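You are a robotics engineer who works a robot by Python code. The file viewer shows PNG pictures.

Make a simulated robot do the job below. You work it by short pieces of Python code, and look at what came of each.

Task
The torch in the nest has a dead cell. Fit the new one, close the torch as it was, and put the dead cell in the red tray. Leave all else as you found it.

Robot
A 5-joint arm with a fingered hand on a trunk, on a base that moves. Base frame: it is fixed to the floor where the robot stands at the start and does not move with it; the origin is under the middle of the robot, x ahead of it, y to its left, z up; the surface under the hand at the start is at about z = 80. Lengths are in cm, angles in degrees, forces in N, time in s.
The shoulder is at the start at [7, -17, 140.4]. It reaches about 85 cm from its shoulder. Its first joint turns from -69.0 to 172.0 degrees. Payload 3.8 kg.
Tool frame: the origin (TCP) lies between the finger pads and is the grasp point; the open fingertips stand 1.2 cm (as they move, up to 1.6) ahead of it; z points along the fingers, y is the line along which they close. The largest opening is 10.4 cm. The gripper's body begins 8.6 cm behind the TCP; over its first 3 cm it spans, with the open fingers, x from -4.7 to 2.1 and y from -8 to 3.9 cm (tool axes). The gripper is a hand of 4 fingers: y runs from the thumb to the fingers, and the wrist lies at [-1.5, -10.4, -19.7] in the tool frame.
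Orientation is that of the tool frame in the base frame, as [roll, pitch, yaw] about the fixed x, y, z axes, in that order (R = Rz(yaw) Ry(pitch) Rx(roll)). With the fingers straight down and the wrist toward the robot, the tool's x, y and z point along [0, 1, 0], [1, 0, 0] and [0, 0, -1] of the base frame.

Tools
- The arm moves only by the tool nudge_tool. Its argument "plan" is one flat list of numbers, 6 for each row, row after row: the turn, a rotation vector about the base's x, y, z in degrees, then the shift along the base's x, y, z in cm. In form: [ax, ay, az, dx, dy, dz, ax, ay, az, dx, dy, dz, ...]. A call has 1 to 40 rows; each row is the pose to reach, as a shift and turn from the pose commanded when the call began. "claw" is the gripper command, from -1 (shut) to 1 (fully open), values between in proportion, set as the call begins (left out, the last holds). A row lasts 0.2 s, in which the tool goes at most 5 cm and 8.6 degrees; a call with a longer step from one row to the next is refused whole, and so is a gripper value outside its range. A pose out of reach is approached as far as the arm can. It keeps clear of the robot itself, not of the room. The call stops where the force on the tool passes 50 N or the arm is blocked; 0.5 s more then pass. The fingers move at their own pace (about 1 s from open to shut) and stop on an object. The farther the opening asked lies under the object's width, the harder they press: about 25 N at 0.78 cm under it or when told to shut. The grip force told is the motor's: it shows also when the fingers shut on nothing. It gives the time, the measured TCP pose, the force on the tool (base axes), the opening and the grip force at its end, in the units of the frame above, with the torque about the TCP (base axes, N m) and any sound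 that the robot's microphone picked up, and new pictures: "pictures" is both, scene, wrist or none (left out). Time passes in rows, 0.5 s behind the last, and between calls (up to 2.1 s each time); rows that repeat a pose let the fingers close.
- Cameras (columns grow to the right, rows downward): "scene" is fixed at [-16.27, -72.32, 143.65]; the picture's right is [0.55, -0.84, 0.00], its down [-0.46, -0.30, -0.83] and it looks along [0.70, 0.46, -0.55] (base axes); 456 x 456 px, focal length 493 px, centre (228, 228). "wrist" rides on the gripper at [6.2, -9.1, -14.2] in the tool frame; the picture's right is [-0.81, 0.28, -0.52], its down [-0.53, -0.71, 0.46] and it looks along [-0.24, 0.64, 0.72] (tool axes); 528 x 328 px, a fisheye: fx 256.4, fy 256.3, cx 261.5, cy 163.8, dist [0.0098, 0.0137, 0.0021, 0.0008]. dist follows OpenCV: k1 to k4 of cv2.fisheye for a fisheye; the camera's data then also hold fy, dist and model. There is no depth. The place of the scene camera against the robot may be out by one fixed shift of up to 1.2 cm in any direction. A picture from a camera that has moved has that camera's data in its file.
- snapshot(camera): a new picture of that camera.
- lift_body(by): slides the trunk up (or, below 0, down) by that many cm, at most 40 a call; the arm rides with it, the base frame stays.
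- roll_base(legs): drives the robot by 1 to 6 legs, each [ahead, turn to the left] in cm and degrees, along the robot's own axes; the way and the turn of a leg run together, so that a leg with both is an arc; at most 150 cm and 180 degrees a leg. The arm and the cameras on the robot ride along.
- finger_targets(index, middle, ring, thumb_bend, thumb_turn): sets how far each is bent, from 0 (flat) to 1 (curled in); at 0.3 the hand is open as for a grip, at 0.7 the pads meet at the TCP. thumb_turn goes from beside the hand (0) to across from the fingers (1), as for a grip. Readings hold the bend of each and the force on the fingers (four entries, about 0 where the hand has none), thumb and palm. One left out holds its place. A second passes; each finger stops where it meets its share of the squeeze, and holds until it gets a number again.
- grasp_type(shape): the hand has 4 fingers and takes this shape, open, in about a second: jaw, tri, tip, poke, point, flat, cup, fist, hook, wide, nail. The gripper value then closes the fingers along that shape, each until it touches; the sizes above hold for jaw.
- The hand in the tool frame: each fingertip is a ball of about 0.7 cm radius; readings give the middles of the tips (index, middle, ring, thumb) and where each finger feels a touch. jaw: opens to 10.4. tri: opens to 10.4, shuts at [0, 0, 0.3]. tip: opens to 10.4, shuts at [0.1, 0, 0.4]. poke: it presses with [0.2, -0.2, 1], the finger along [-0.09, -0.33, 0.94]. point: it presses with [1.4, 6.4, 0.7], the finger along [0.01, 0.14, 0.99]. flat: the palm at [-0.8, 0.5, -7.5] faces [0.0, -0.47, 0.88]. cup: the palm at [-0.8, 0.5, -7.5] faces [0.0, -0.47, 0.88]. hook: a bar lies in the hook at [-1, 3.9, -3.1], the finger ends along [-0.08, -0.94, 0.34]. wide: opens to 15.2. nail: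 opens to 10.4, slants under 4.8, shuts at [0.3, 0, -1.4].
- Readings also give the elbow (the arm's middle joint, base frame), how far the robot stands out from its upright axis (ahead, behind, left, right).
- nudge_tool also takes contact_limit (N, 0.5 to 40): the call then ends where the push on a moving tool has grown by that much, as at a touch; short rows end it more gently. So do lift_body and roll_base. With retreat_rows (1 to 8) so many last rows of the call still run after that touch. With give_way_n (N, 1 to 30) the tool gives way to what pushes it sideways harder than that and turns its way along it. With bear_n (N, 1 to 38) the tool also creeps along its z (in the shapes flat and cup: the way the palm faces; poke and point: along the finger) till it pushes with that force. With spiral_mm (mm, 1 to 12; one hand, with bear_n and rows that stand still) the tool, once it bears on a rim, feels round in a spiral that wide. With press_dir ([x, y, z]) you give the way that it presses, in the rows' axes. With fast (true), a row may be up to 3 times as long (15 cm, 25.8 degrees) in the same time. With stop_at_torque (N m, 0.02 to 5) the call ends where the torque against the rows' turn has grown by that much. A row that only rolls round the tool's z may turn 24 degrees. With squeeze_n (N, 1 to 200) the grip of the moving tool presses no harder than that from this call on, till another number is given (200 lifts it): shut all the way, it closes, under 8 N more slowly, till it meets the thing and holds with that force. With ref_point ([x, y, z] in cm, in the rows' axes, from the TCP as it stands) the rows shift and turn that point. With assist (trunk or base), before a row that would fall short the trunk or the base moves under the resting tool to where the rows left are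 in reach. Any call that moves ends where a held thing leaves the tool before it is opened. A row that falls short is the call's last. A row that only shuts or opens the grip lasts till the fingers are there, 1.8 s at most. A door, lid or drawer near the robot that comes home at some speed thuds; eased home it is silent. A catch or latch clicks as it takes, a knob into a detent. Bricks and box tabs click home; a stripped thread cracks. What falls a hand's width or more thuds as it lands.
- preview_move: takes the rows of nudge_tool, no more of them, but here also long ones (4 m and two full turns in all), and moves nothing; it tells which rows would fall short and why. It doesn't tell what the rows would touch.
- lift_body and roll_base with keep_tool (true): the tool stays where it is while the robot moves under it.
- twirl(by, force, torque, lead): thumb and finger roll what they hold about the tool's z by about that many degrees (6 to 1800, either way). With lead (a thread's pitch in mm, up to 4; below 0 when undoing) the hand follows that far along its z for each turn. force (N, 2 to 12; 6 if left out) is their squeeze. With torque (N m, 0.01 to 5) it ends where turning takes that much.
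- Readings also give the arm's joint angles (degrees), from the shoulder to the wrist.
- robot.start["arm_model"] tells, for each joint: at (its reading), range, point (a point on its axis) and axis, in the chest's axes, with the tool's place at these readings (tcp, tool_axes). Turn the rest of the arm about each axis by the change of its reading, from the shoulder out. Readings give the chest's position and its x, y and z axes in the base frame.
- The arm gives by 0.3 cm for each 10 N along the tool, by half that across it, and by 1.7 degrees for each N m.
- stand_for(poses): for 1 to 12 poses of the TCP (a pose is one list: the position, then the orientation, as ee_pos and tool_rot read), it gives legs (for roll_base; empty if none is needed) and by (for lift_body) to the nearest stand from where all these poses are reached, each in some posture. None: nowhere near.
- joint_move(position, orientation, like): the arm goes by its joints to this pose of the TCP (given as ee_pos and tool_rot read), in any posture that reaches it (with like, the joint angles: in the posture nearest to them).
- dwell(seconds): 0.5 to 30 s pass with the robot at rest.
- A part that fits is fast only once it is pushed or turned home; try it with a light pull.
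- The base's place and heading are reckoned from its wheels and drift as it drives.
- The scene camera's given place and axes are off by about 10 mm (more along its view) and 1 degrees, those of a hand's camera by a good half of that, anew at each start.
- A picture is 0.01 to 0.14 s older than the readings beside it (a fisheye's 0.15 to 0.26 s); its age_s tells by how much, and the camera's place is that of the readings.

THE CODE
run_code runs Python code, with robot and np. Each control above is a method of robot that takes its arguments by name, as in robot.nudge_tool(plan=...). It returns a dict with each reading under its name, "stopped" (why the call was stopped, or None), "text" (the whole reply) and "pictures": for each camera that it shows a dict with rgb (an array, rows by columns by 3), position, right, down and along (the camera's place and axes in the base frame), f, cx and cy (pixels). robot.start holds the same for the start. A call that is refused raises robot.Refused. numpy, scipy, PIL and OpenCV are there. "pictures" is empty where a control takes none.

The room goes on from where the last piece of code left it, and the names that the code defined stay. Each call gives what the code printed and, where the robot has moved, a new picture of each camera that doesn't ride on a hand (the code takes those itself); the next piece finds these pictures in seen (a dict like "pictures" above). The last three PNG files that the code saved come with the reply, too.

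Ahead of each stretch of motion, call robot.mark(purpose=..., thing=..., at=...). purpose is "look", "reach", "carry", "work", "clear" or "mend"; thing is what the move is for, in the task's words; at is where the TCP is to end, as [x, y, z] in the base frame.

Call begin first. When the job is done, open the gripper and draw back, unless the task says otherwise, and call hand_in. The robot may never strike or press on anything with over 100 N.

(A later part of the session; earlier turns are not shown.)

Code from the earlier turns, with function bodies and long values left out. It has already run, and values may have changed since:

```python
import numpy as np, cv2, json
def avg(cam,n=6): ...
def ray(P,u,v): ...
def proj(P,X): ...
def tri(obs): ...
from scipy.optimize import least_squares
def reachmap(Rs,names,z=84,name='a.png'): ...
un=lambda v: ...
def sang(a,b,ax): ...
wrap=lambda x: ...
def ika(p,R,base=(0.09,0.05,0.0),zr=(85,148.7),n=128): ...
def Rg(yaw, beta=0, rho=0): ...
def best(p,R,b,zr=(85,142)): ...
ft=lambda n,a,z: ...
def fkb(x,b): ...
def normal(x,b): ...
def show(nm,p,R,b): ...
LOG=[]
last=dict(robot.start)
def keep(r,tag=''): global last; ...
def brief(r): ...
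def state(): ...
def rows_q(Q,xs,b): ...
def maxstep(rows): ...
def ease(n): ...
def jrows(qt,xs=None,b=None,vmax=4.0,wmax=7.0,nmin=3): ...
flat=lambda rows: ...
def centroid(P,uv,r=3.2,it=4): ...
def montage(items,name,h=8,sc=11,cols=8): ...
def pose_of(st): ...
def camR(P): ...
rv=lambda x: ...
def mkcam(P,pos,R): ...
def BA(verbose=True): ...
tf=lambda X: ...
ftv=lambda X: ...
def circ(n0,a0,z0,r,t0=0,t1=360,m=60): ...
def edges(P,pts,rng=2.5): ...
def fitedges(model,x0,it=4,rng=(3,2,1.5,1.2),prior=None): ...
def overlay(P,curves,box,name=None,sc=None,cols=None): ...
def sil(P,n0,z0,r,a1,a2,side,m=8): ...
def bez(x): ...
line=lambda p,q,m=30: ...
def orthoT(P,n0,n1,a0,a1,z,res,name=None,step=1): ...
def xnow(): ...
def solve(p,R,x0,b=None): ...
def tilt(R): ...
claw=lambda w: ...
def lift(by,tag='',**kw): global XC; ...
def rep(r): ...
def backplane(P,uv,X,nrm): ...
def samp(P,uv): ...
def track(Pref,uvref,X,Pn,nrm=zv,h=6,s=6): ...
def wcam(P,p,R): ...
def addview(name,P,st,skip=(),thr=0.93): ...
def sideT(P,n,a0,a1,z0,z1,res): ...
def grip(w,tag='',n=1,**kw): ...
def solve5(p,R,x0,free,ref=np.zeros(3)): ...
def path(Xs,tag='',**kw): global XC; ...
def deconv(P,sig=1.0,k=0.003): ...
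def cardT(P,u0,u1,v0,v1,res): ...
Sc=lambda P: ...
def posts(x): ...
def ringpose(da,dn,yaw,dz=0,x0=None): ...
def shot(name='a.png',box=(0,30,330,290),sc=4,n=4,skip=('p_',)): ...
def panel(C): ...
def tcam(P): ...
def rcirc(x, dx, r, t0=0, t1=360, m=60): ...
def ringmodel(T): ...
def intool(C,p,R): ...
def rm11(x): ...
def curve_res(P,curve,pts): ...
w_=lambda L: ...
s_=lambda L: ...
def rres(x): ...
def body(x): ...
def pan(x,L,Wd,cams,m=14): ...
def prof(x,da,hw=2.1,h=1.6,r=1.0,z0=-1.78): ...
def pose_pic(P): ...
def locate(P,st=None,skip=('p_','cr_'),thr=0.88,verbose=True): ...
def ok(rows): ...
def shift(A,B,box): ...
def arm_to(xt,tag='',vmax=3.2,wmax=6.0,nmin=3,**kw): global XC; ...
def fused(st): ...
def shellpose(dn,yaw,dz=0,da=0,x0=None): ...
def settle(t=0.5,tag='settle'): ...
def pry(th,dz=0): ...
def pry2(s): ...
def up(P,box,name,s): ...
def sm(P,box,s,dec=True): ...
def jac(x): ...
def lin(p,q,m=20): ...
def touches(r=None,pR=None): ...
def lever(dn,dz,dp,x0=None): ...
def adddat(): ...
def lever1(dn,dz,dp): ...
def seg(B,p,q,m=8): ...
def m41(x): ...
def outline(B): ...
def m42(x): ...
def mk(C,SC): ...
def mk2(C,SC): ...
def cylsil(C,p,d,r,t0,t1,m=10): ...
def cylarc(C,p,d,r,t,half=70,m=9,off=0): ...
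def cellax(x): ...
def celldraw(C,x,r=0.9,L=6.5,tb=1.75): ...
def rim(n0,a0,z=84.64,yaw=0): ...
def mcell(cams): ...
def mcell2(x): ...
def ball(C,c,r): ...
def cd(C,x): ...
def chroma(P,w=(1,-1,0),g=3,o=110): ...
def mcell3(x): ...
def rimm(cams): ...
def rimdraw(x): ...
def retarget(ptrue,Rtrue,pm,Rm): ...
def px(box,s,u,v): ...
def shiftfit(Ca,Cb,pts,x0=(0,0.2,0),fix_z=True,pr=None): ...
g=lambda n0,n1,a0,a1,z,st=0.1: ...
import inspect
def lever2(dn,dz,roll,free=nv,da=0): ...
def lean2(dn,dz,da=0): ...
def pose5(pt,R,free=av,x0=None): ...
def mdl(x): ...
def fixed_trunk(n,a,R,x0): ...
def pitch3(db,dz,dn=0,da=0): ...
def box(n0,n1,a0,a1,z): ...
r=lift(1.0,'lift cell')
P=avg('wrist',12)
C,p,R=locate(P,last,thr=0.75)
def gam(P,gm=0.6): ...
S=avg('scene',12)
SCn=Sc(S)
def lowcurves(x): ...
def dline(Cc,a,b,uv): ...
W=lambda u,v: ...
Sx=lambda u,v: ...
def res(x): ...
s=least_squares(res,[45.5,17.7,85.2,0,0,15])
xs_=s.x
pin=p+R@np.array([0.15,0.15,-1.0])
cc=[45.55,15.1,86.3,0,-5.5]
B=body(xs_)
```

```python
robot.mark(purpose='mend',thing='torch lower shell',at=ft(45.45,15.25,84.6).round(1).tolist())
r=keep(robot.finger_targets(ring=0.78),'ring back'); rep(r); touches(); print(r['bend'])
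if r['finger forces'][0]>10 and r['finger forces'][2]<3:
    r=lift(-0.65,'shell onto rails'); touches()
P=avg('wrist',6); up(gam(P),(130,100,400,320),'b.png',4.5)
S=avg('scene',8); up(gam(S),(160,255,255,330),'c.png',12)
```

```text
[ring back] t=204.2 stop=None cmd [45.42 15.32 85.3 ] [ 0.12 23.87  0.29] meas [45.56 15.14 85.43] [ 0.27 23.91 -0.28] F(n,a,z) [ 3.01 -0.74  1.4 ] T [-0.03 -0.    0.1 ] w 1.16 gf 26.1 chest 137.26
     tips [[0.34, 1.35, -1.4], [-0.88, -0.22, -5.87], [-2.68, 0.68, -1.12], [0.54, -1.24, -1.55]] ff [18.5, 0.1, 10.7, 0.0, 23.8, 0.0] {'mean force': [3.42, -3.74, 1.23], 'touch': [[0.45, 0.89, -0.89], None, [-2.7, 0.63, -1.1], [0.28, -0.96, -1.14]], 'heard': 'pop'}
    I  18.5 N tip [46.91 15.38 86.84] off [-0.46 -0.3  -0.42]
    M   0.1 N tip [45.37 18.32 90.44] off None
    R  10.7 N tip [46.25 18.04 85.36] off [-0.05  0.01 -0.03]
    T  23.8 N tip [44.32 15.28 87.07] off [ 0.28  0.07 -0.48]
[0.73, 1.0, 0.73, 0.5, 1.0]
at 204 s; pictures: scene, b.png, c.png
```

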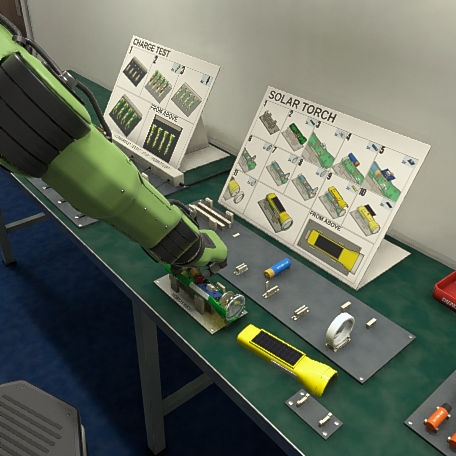

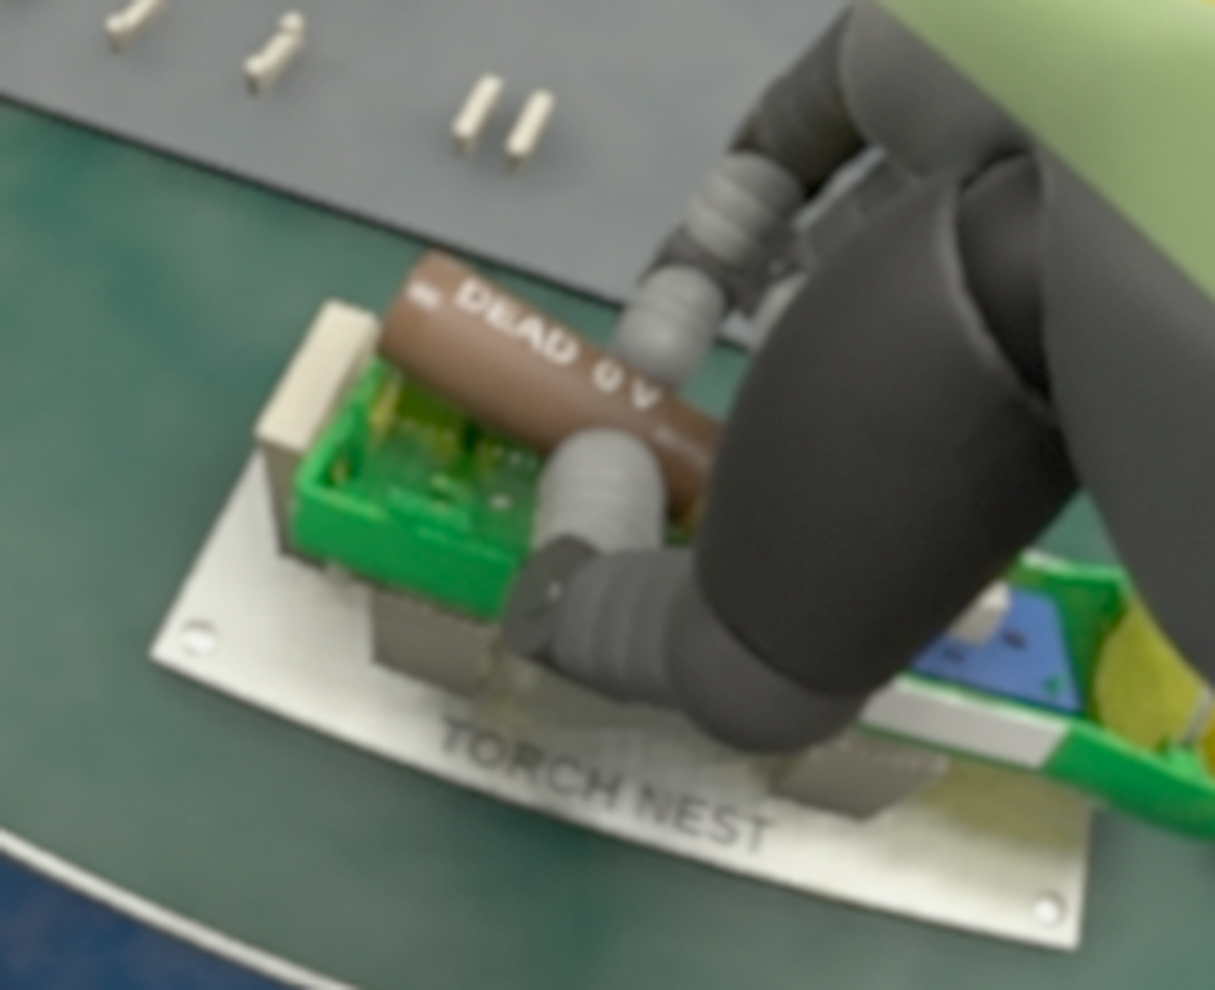

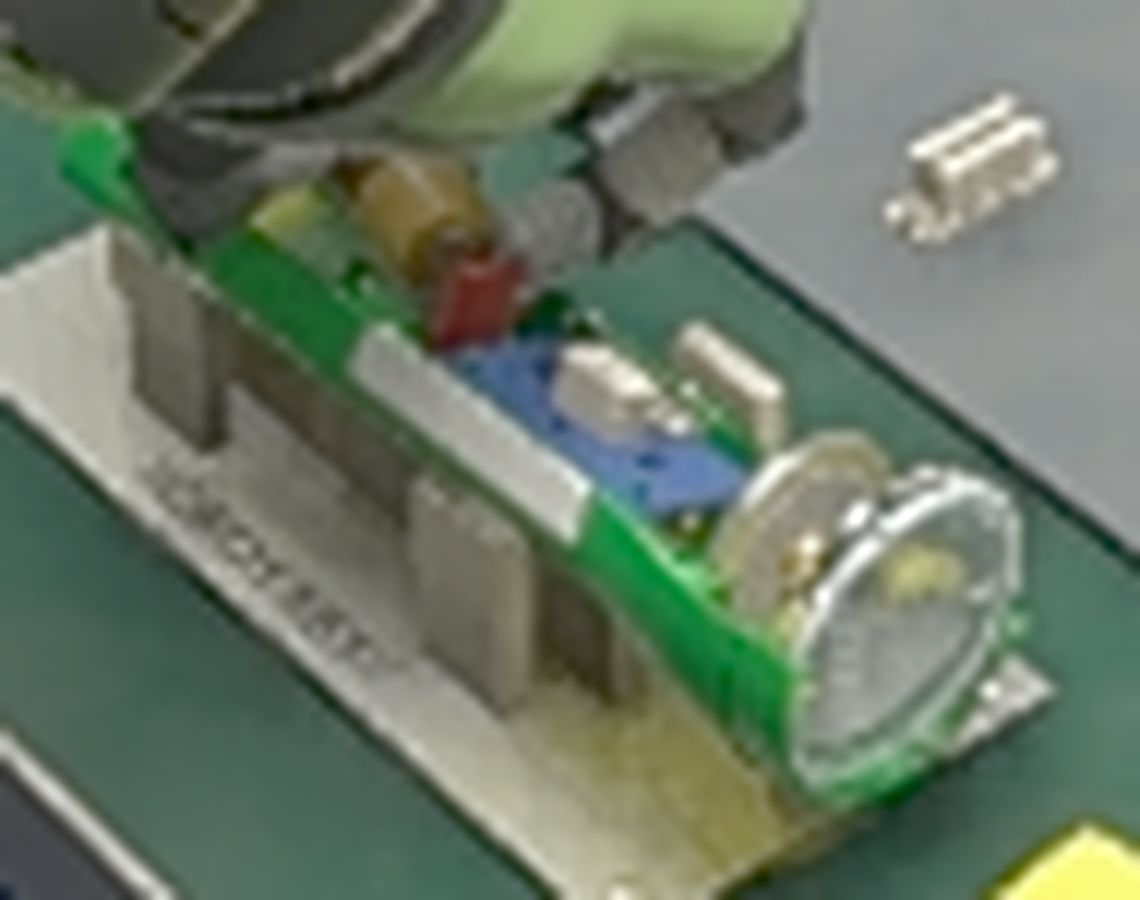

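```python
P=avg('wrist',12); C,p,R=locate(P,last,thr=0.75)
S=avg('scene',12); SCn=Sc(S)
up(gam(P),(180,140,320,270),'a.png',8)
up(gam(P),(300,190,440,310),'b.png',8)
up(gam(S),(155,255,255,330),'c.png',12)
touches(pR=(p,R))
```

```text
locate 13 pts med 0.19 bad [('m_fl', np.float64(2.2)), ('mc_nl', np.float64(0.8))] [45.67 15.08 85.44] [ 0.15 23.73 -0.1 ] | reading [45.52 15.04 85.45] [ 0.29 23.89 -0.4 ]
    I  18.5 N tip [47.02 15.33 86.85] off [-0.46 -0.3  -0.42]
    M   0.1 N tip [45.46 18.25 90.46] off None
    R  10.7 N tip [46.35 17.99 85.38] off [-0.05  0.01 -0.03]
    T  23.8 N tip [44.43 15.22 87.08] off [ 0.28  0.07 -0.48]
at 204 s; pictures: a.png, b.png, c.png
```

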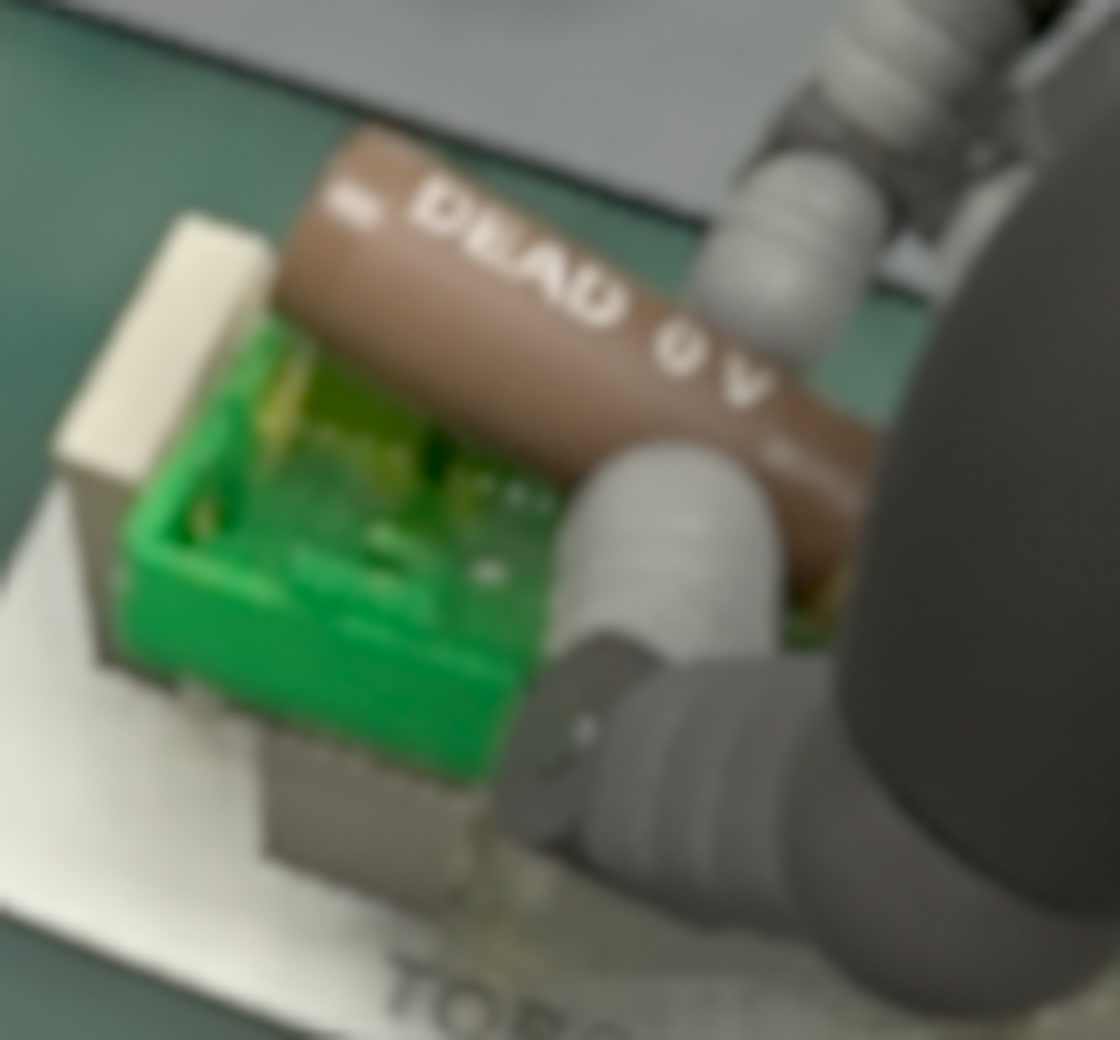

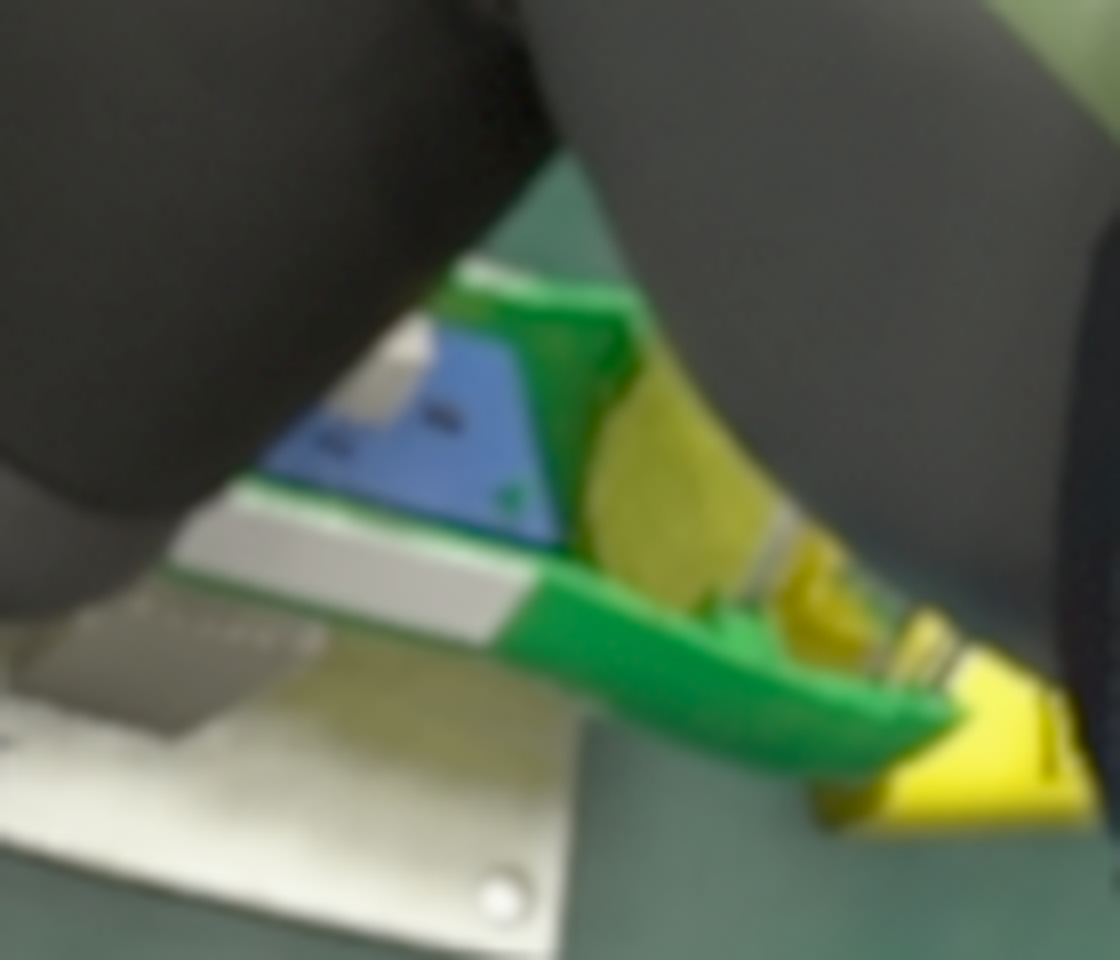

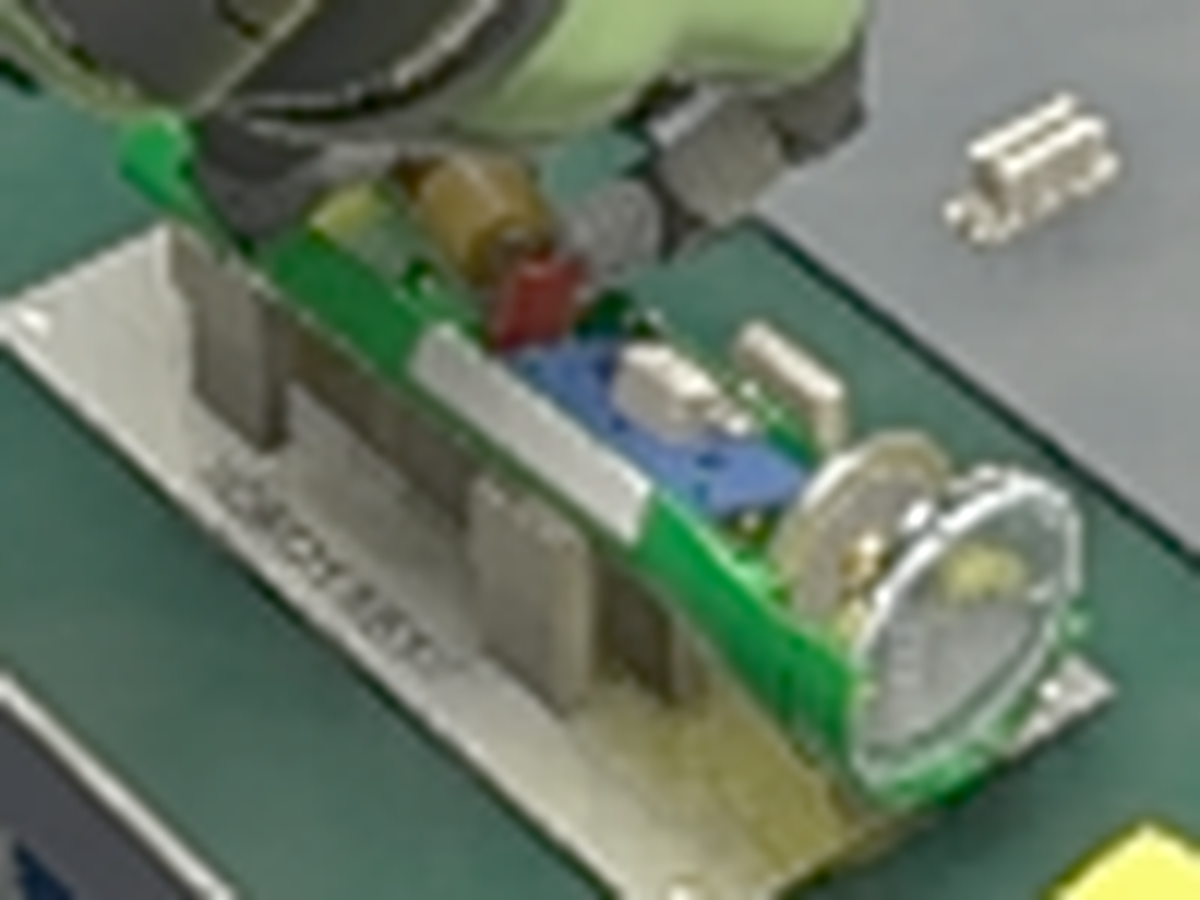

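```python
Wa=lambda u,v:(180+u/8,140+v/8); Wb=lambda u,v:(300+u/8,190+v/8); Sx=lambda u,v:(155+u/12,255+v/12)
for nm,w,s_ in [('label ft',Wb(540,572),Sx(655,485)),('label fb',Wb(492,645),Sx(637,543)),('tail nb',Wa(125,640),Sx(122,165)),('tail nt',Wa(130,540),Sx(140,118)),('front rim',Wb(965,715),Sx(855,690)),('chip',Wb(442,415),Sx(712,460)),('switch',Wb(432,335),Sx(715,385))]:
    X,e=tri([(C,*w),(SCn,*s_)]); print(nm,tf(X),np.round(e,2))
for i in (-3,-2,-1): print(LOG[i][0],LOG[i][1]['fingertips'],LOG[i][1]['bend'])
```

```text
label ft [43.74 23.23 85.71] [0.11 0.11]
label fb [43.35 23.28 84.85] [0.13 0.13]
tail nb [43.01 11.07 84.54] [0.1 0.1]
tail nt [43.59 10.86 85.11] [0.16 0.16]
front rim [43.41 28.11 85.55] [0.07 0.07]
chip [45.43 22.52 84.79] [0.07 0.07]
switch [45.84 22.   85.59] [0.15 0.15]
ring press [[0.32, 1.57, -1.37], [-0.88, -0.22, -5.87], [-2.7, -0.18, -4.34], [0.27, -1.18, -1.5]] [0.73, 1.0, 0.87, 0.5, 1.0]
lift cell [[0.32, 1.43, -1.32], [-0.88, -0.22, -5.87], [-2.54, 1.58, -2.43], [0.27, -1.18, -1.5]] [0.73, 1.0, 0.73, 0.5, 1.0]
ring back [[0.34, 1.35, -1.4], [-0.88, -0.22, -5.87], [-2.68, 0.68, -1.12], [0.54, -1.24, -1.55]] [0.73, 1.0, 0.73, 0.5, 1.0]
at 204 s; pictures: none, as the robot has not moved
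```

```python
r=keep(robot.finger_targets(ring=0.715),'ring eases'); rep(r); touches(); print(r['bend'])
P=avg('wrist',6); up(gam(P),(130,100,400,320),'b.png',4.5)
S=avg('scene',8); up(gam(S),(155,255,255,330),'c.png',12)
```

```text
[ring eases] t=205.4 stop=None cmd [45.42 15.32 85.3 ] [ 0.12 23.87  0.29] meas [45.46 15.26 85.42] [ 0.21 23.77 -0.04] F(n,a,z) [1.44 1.05 4.3 ] T [-0.13  0.03  0.04] w 1.15 gf 27.7 chest 137.38
     tips [[0.34, 1.35, -1.4], [-0.88, -0.22, -5.87], [-2.61, 0.4, -0.44], [0.35, -1.28, -1.49]] ff [20.5, 0.0, 11.1, 0.1, 23.1, 0.1] {'mean force': [1.73, -0.6, 2.58], 'touch': [[0.26, 0.94, -0.94], None, [-2.7, 0.48, -0.24], [0.24, -0.89, -1.1]]}
    I  20.5 N tip [46.81 15.52 86.83] off [-0.41 -0.11 -0.45]
    M   0.0 N tip [45.26 18.44 90.44] off None
    R  11.1 N tip [45.86 17.83 84.77] off [ 0.08  0.   -0.22]
    T  23.1 N tip [44.18 15.55 86.93] off [ 0.39 -0.06 -0.4 ]
[0.73, 1.0, 0.72, 0.5, 1.0]
at 214 s; pictures: scene, b.png, c.png
```

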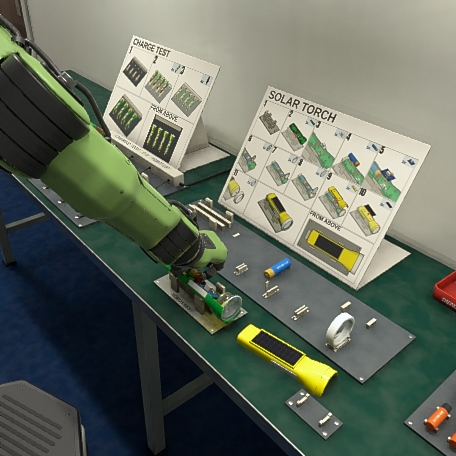

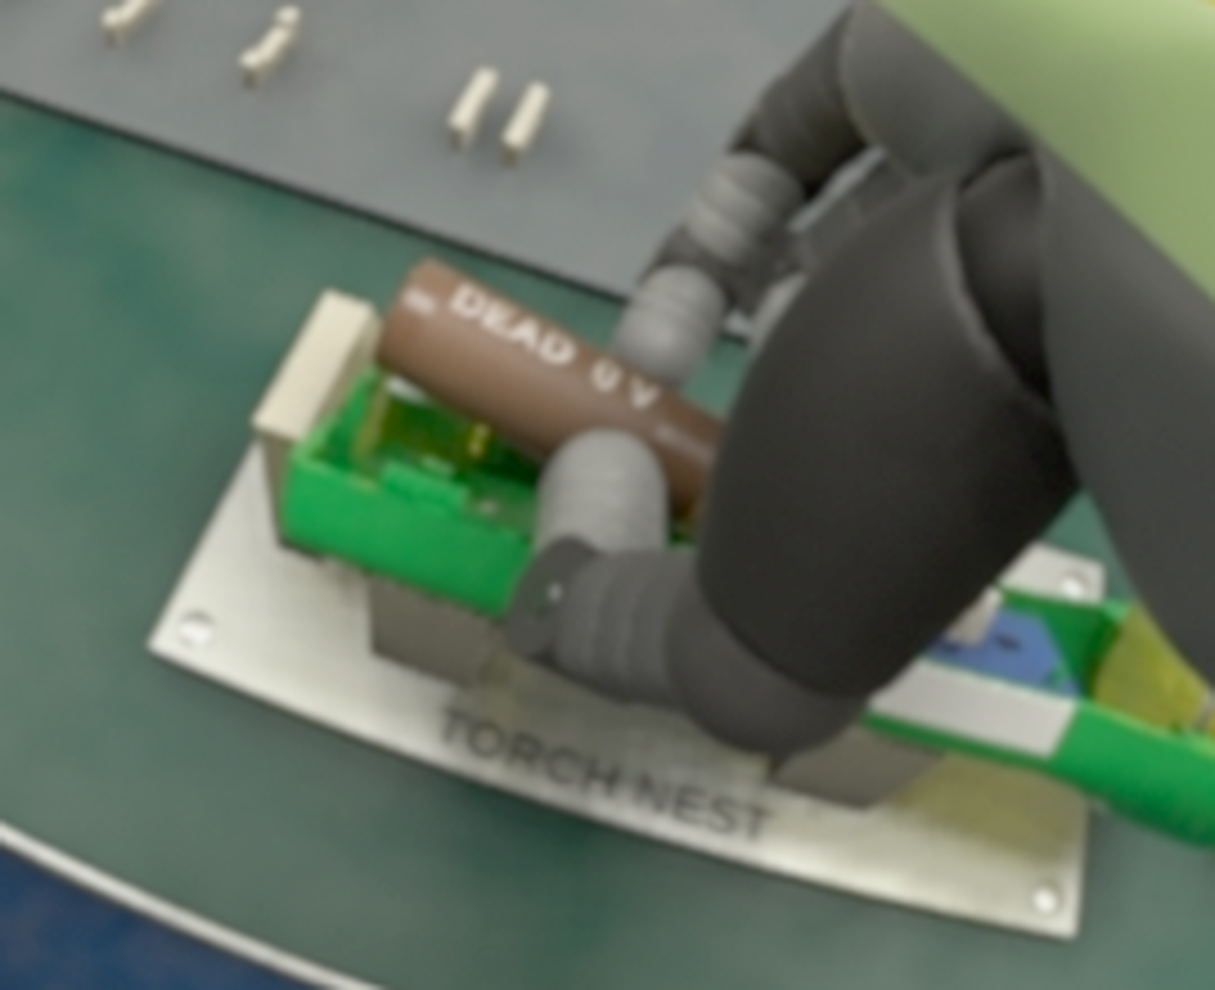

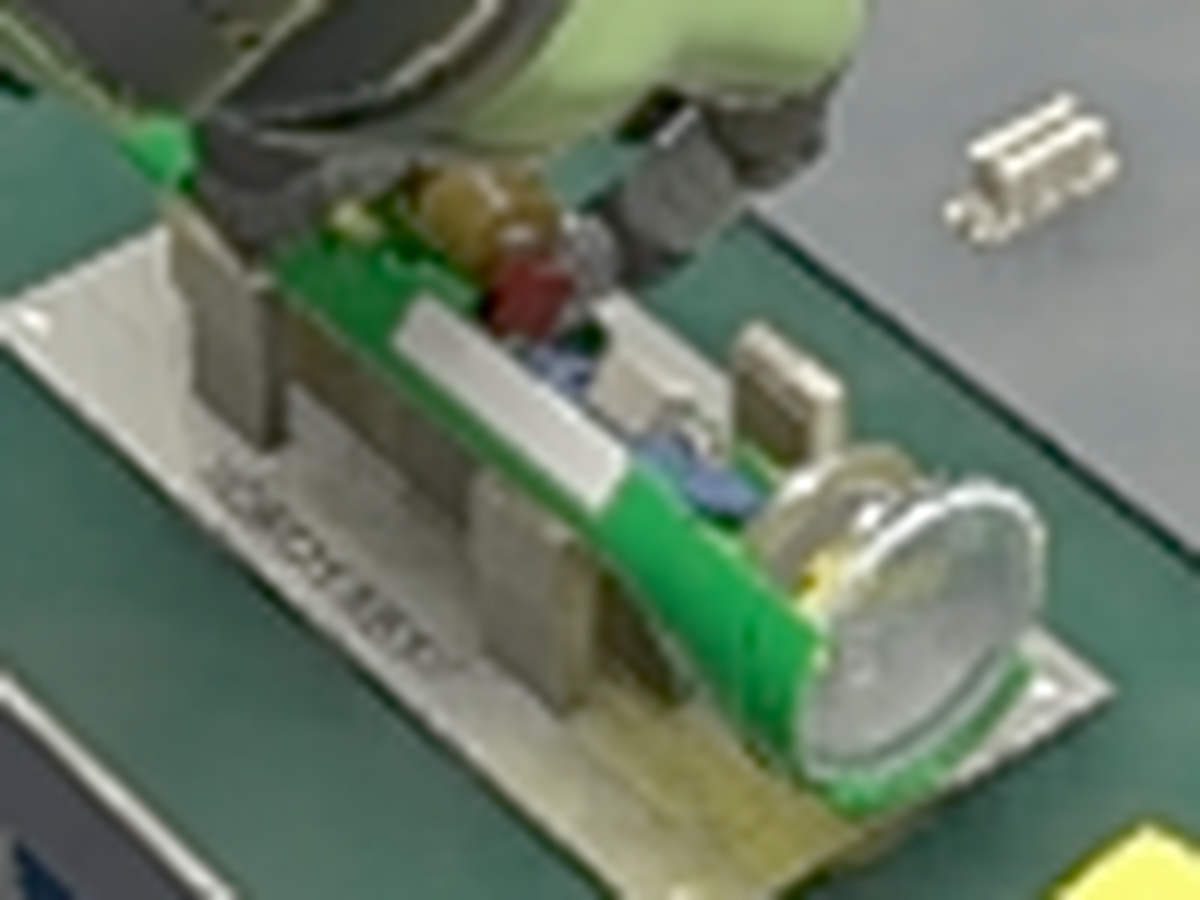

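```python
print(last['text'])
P=avg('wrist',12); C,p,R=locate(P,last,thr=0.75)
S=avg('scene',16); SCn=Sc(S)
up(gam(P),(180,140,320,270),'a.png',8)
up(gam(P),(300,190,440,310),'b.png',8)
up(gam(S,0.45),(155,255,255,330),'c.png',12)
touches(pR=(p,R))
def onz(Cc,u,v,z):
    o,d=ray(Cc,u,v); return tf(o+d*(z-o[2])/d[2])
print(onz(SCn,*Sx(670,700),80.45),onz(SCn,*Sx(688,692),80.45),onz(SCn,*Sx(570,712),80.45),onz(SCn,*Sx(290,380),80.45))
```

```text
t: 205.4
ee_pos: [39.68, -26.92, 85.4]
tool_rot: [-179.8, -23.8, 74.4]
wrist_force: [1.1, -1.4, 4.3]
mean force: [1.73, -0.6, 2.58]
torque: [-0.13, 0.01, 0.04]
grip_width: 1.15
grip_force: 27.7
shape: fingers
bend: [0.73, 1.0, 0.72, 0.5, 1.0]
finger forces: [20.5, 0.0, 11.1, 0.1, 23.1, 0.1]
fingertips: [[0.34, 1.35, -1.4], [-0.88, -0.22, -5.87], [-2.61, 0.4, -0.44], [0.35, -1.28, -1.49]]
touch: [[0.26, 0.94, -0.94], -, [-2.7, 0.48, -0.24], [0.24, -0.89, -1.1]]
joint angles: [-49.5, 63.9, 0.0, 88.9, 0.0, 6.0, 95.4]
elbow: [9.85, -31.88, 125.34]
trunk travel left (down, up): [-82.6, 11.4]
robot x, y, heading: [7.27, 15.46, 6.0]
stands out: [33.0, 27.2, 30.9, 56.5]
chest position: [6.99, 15.5, 137.38]
chest axes: [[0.994, 0.1094, 0.0002], [-0.1094, 0.994, 0.0002], [-0.0002, -0.0002, 1.0]]
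locate 13 pts med 0.20 bad [('m_fl', np.float64(2.3)), ('mc_nl', np.float64(0.7))] [45.5  15.15 85.35] [ 0.15 23.71  0.2 ] | reading [45.52 15.07 85.37] [ 0.16 23.87 -0.1 ]
    I  20.5 N tip [46.85 15.41 86.77] off [-0.41 -0.11 -0.45]
    M   0.0 N tip [45.29 18.32 90.38] off None
    R  11.1 N tip [45.89 17.72 84.71] off [ 0.08  0.   -0.22]
    T  23.1 N tip [44.22 15.43 86.86] off [ 0.39 -0.06 -0.4 ]
[44.73 22.48 80.45] [45.05 22.52 80.45] [43.41 21.74 80.45] [44.6  12.95 80.45]
at 233 s; pictures: a.png, b.png, c.png
```

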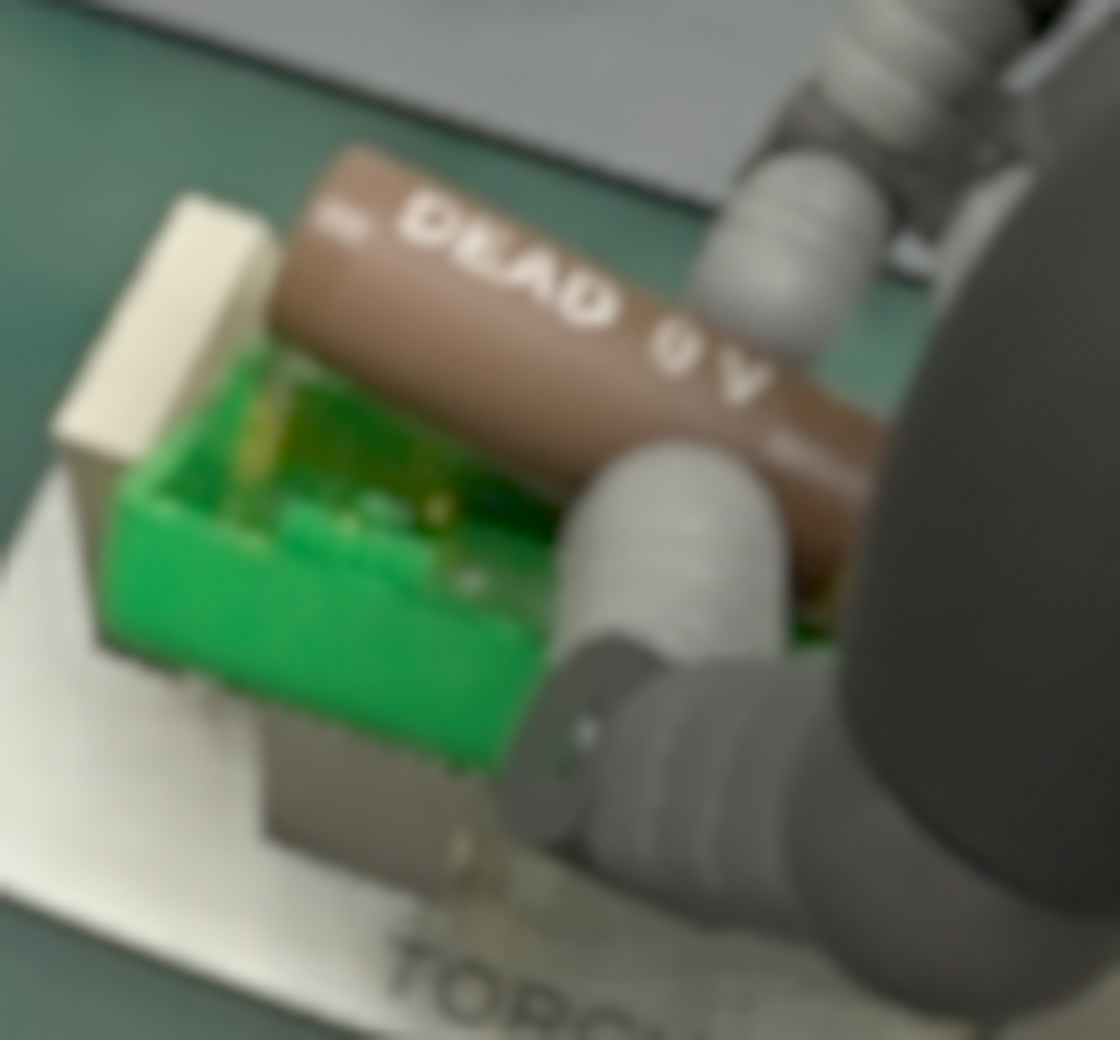

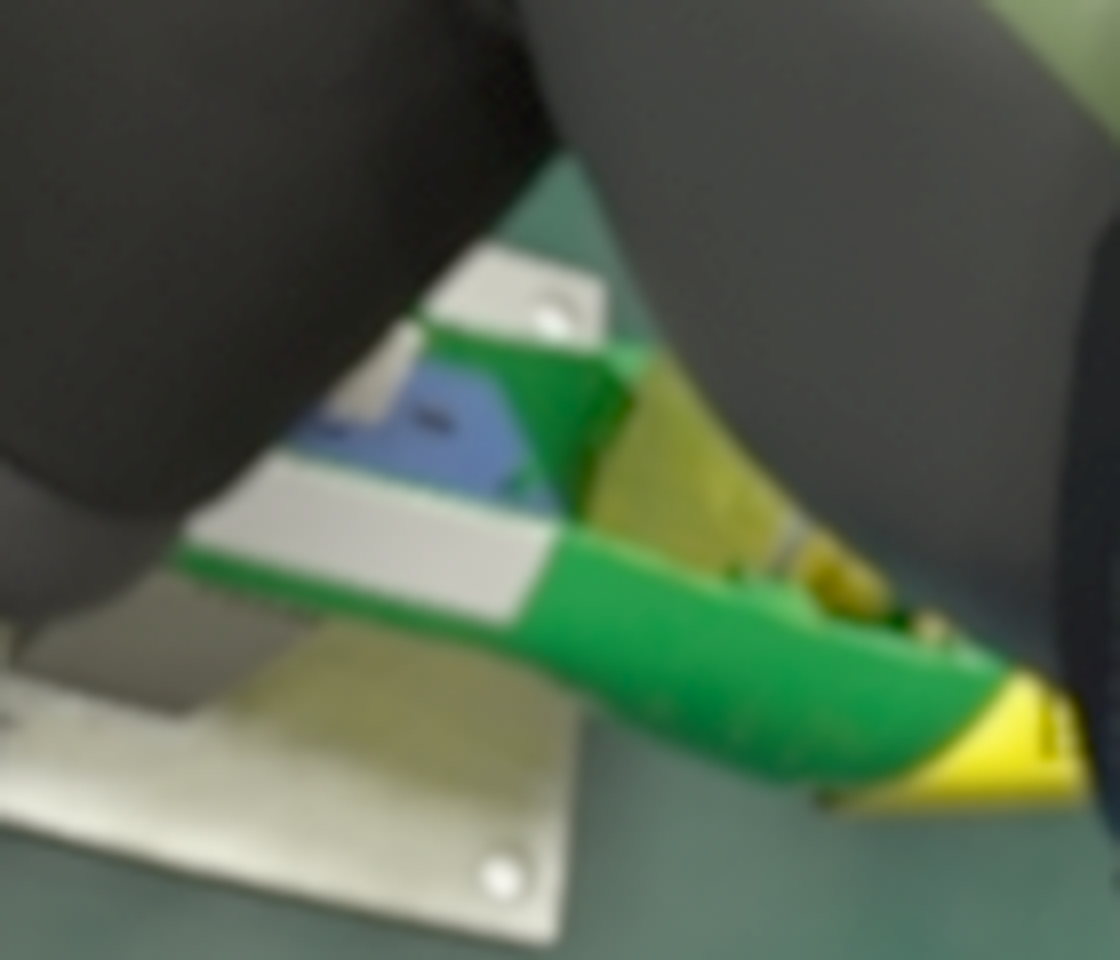

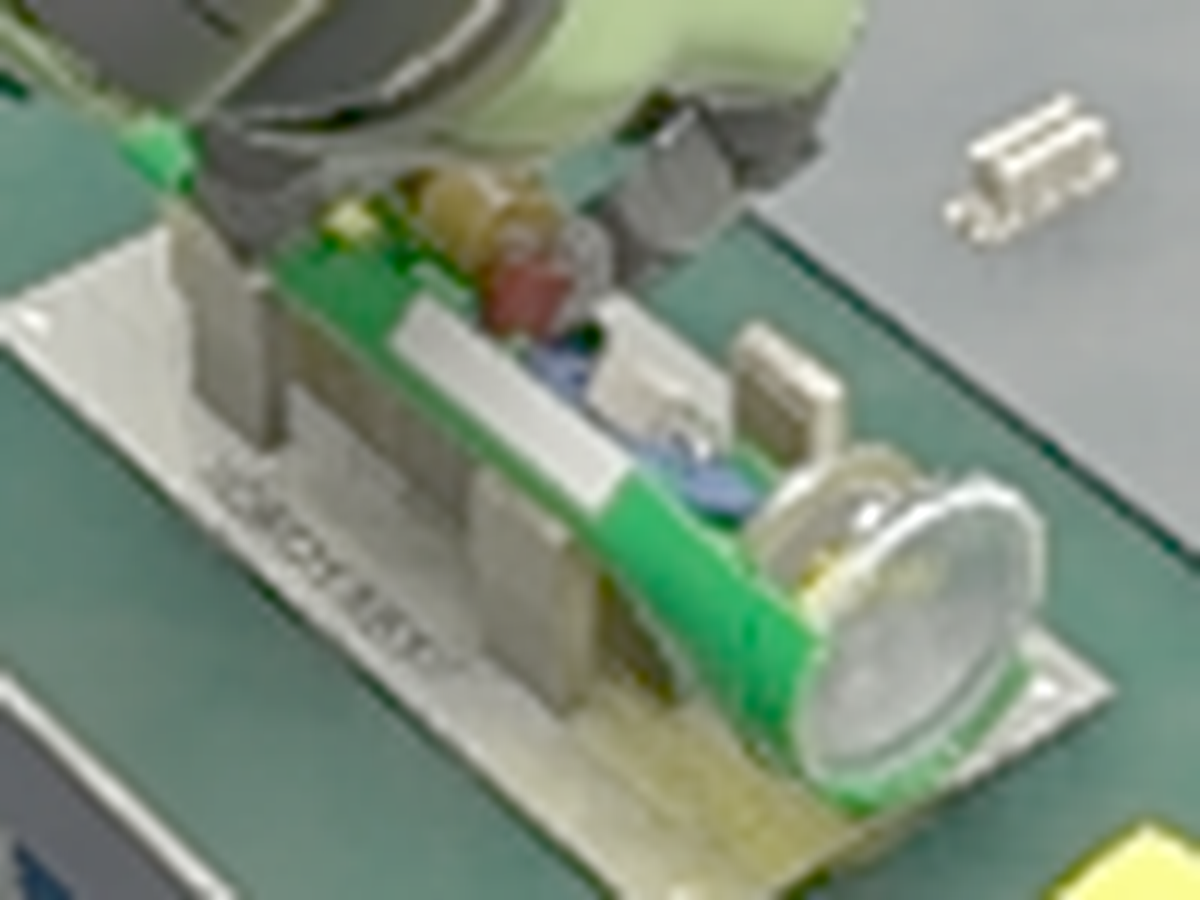

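```python
robot.mark(purpose='carry',thing='dead cell',at=ft(45.5,15.2,89).round(1).tolist())
r=lift(1.2,'lift cell'); touches(); print(r.get('heard'))
S=robot.snapshot(camera='scene')['pictures']['scene']; up(gam(S),(155,245,255,330),'c.png',11)
P=robot.snapshot(camera='wrist')['pictures']['wrist']; up(gam(P),(130,100,440,320),'b.png',4)
```

```text
[lift cell] t=234.3 stop=None cmd [45.42 15.32 86.5 ] [ 0.12 23.87  0.29] meas [45.43 15.24 86.47] [ 0.35 23.96  0.1 ] F(n,a,z) [ 0.19 -0.05 -1.  ] T [-0.05  0.02  0.01] w 1.14 gf 22.3 chest 138.42
     tips [[0.34, 1.35, -1.4], [-0.88, -0.22, -5.87], [-2.85, 1.12, -0.58], [0.35, -1.28, -1.49]] ff [21.3, 0.0, 2.0, 0.0, 22.1, 0.0] {'touch': [[0.21, 0.95, -0.93], None, [-3.04, 1.24, -0.48], [0.35, -0.82, -1.15]]}
    I  21.3 N tip [46.79 15.5  87.88] off [-0.4  -0.07 -0.48]
    M   0.0 N tip [45.24 18.43 91.48] off None
    R   2.0 N tip [46.54 18.08 85.84] off [ 0.12  0.13 -0.17]
    T  22.1 N tip [44.16 15.52 87.98] off [ 0.46 -0.14 -0.31]
None
at 235 s; pictures: scene, c.png, b.png
```

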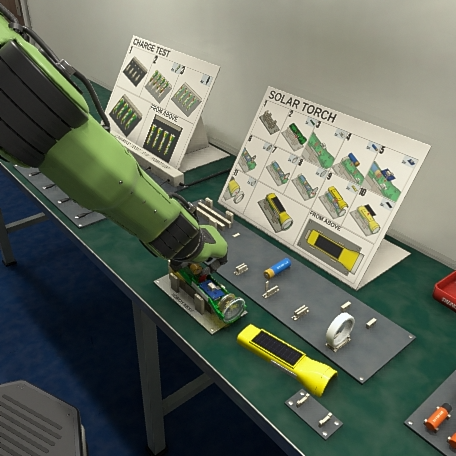

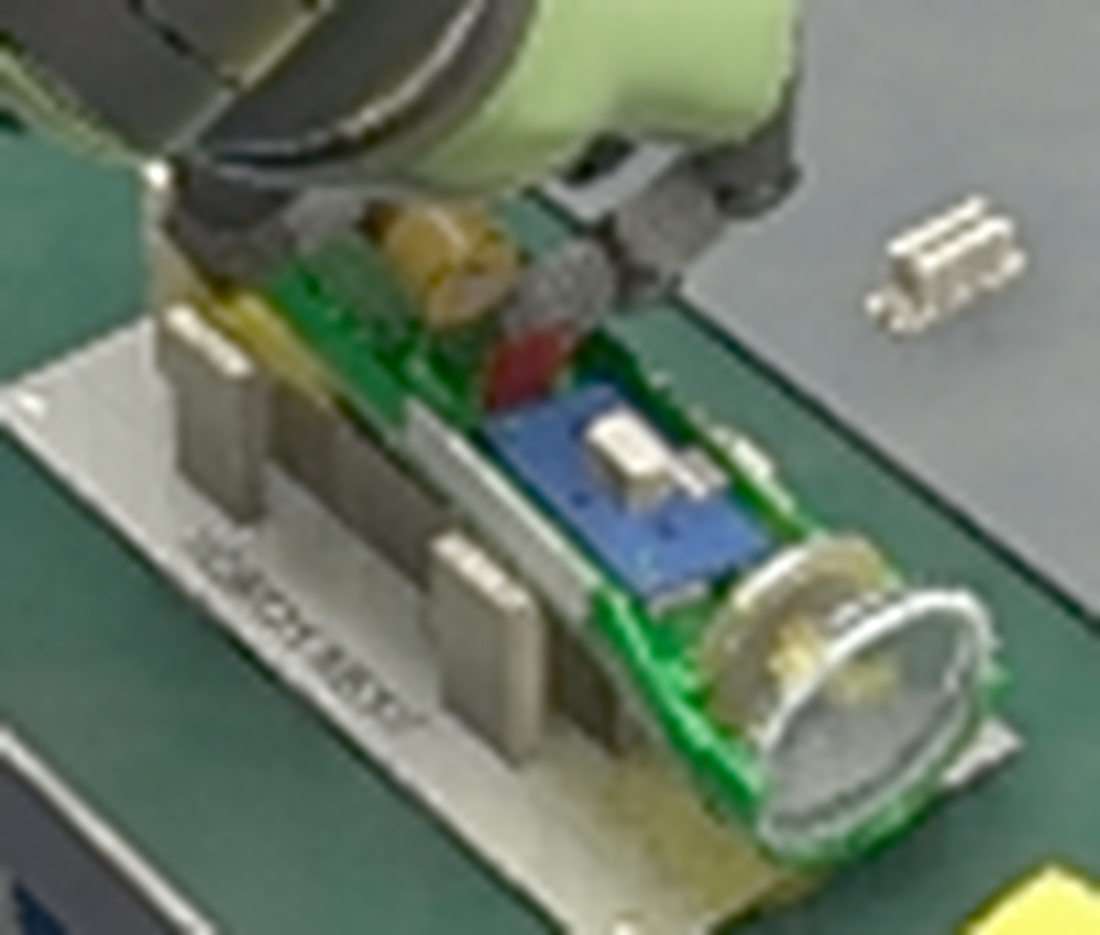

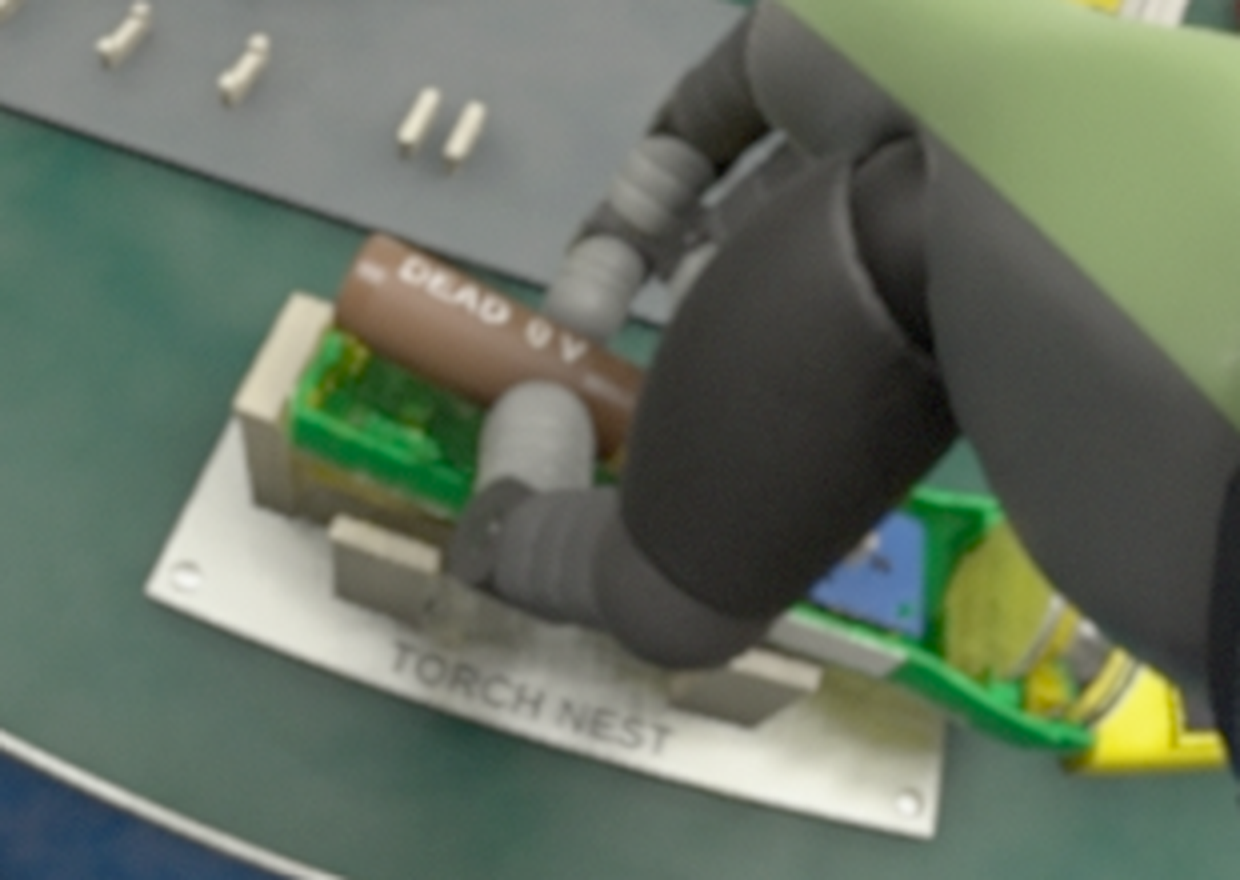

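```python
P=avg('wrist',4); C,p,R=locate(P,last,thr=0.75)
S=avg('scene',5); SCn=Sc(S)
up(gam(P),(180,140,320,270),'a.png',8)
up(gam(P),(300,190,440,310),'b.png',8)
up(gam(S,0.55),(155,255,255,330),'c.png',12)
touches(pR=(p,R))
```

```text
locate 13 pts med 0.25 bad [('m_fl', np.float64(2.0)), ('card_bl', np.float64(2.2))] [45.45 15.17 86.51] [ 0.29 23.91  0.24] | reading [45.44 15.18 86.49] [ 0.34 23.92 -0.08]
    I  21.3 N tip [46.81 15.43 87.92] off [-0.4  -0.07 -0.48]
    M   0.0 N tip [45.25 18.35 91.52] off None
    R   2.0 N tip [46.56 18.02 85.88] off [ 0.12  0.13 -0.17]
    T  22.1 N tip [44.18 15.45 88.02] off [ 0.46 -0.14 -0.31]
at 235 s; pictures: a.png, b.png, c.png
```

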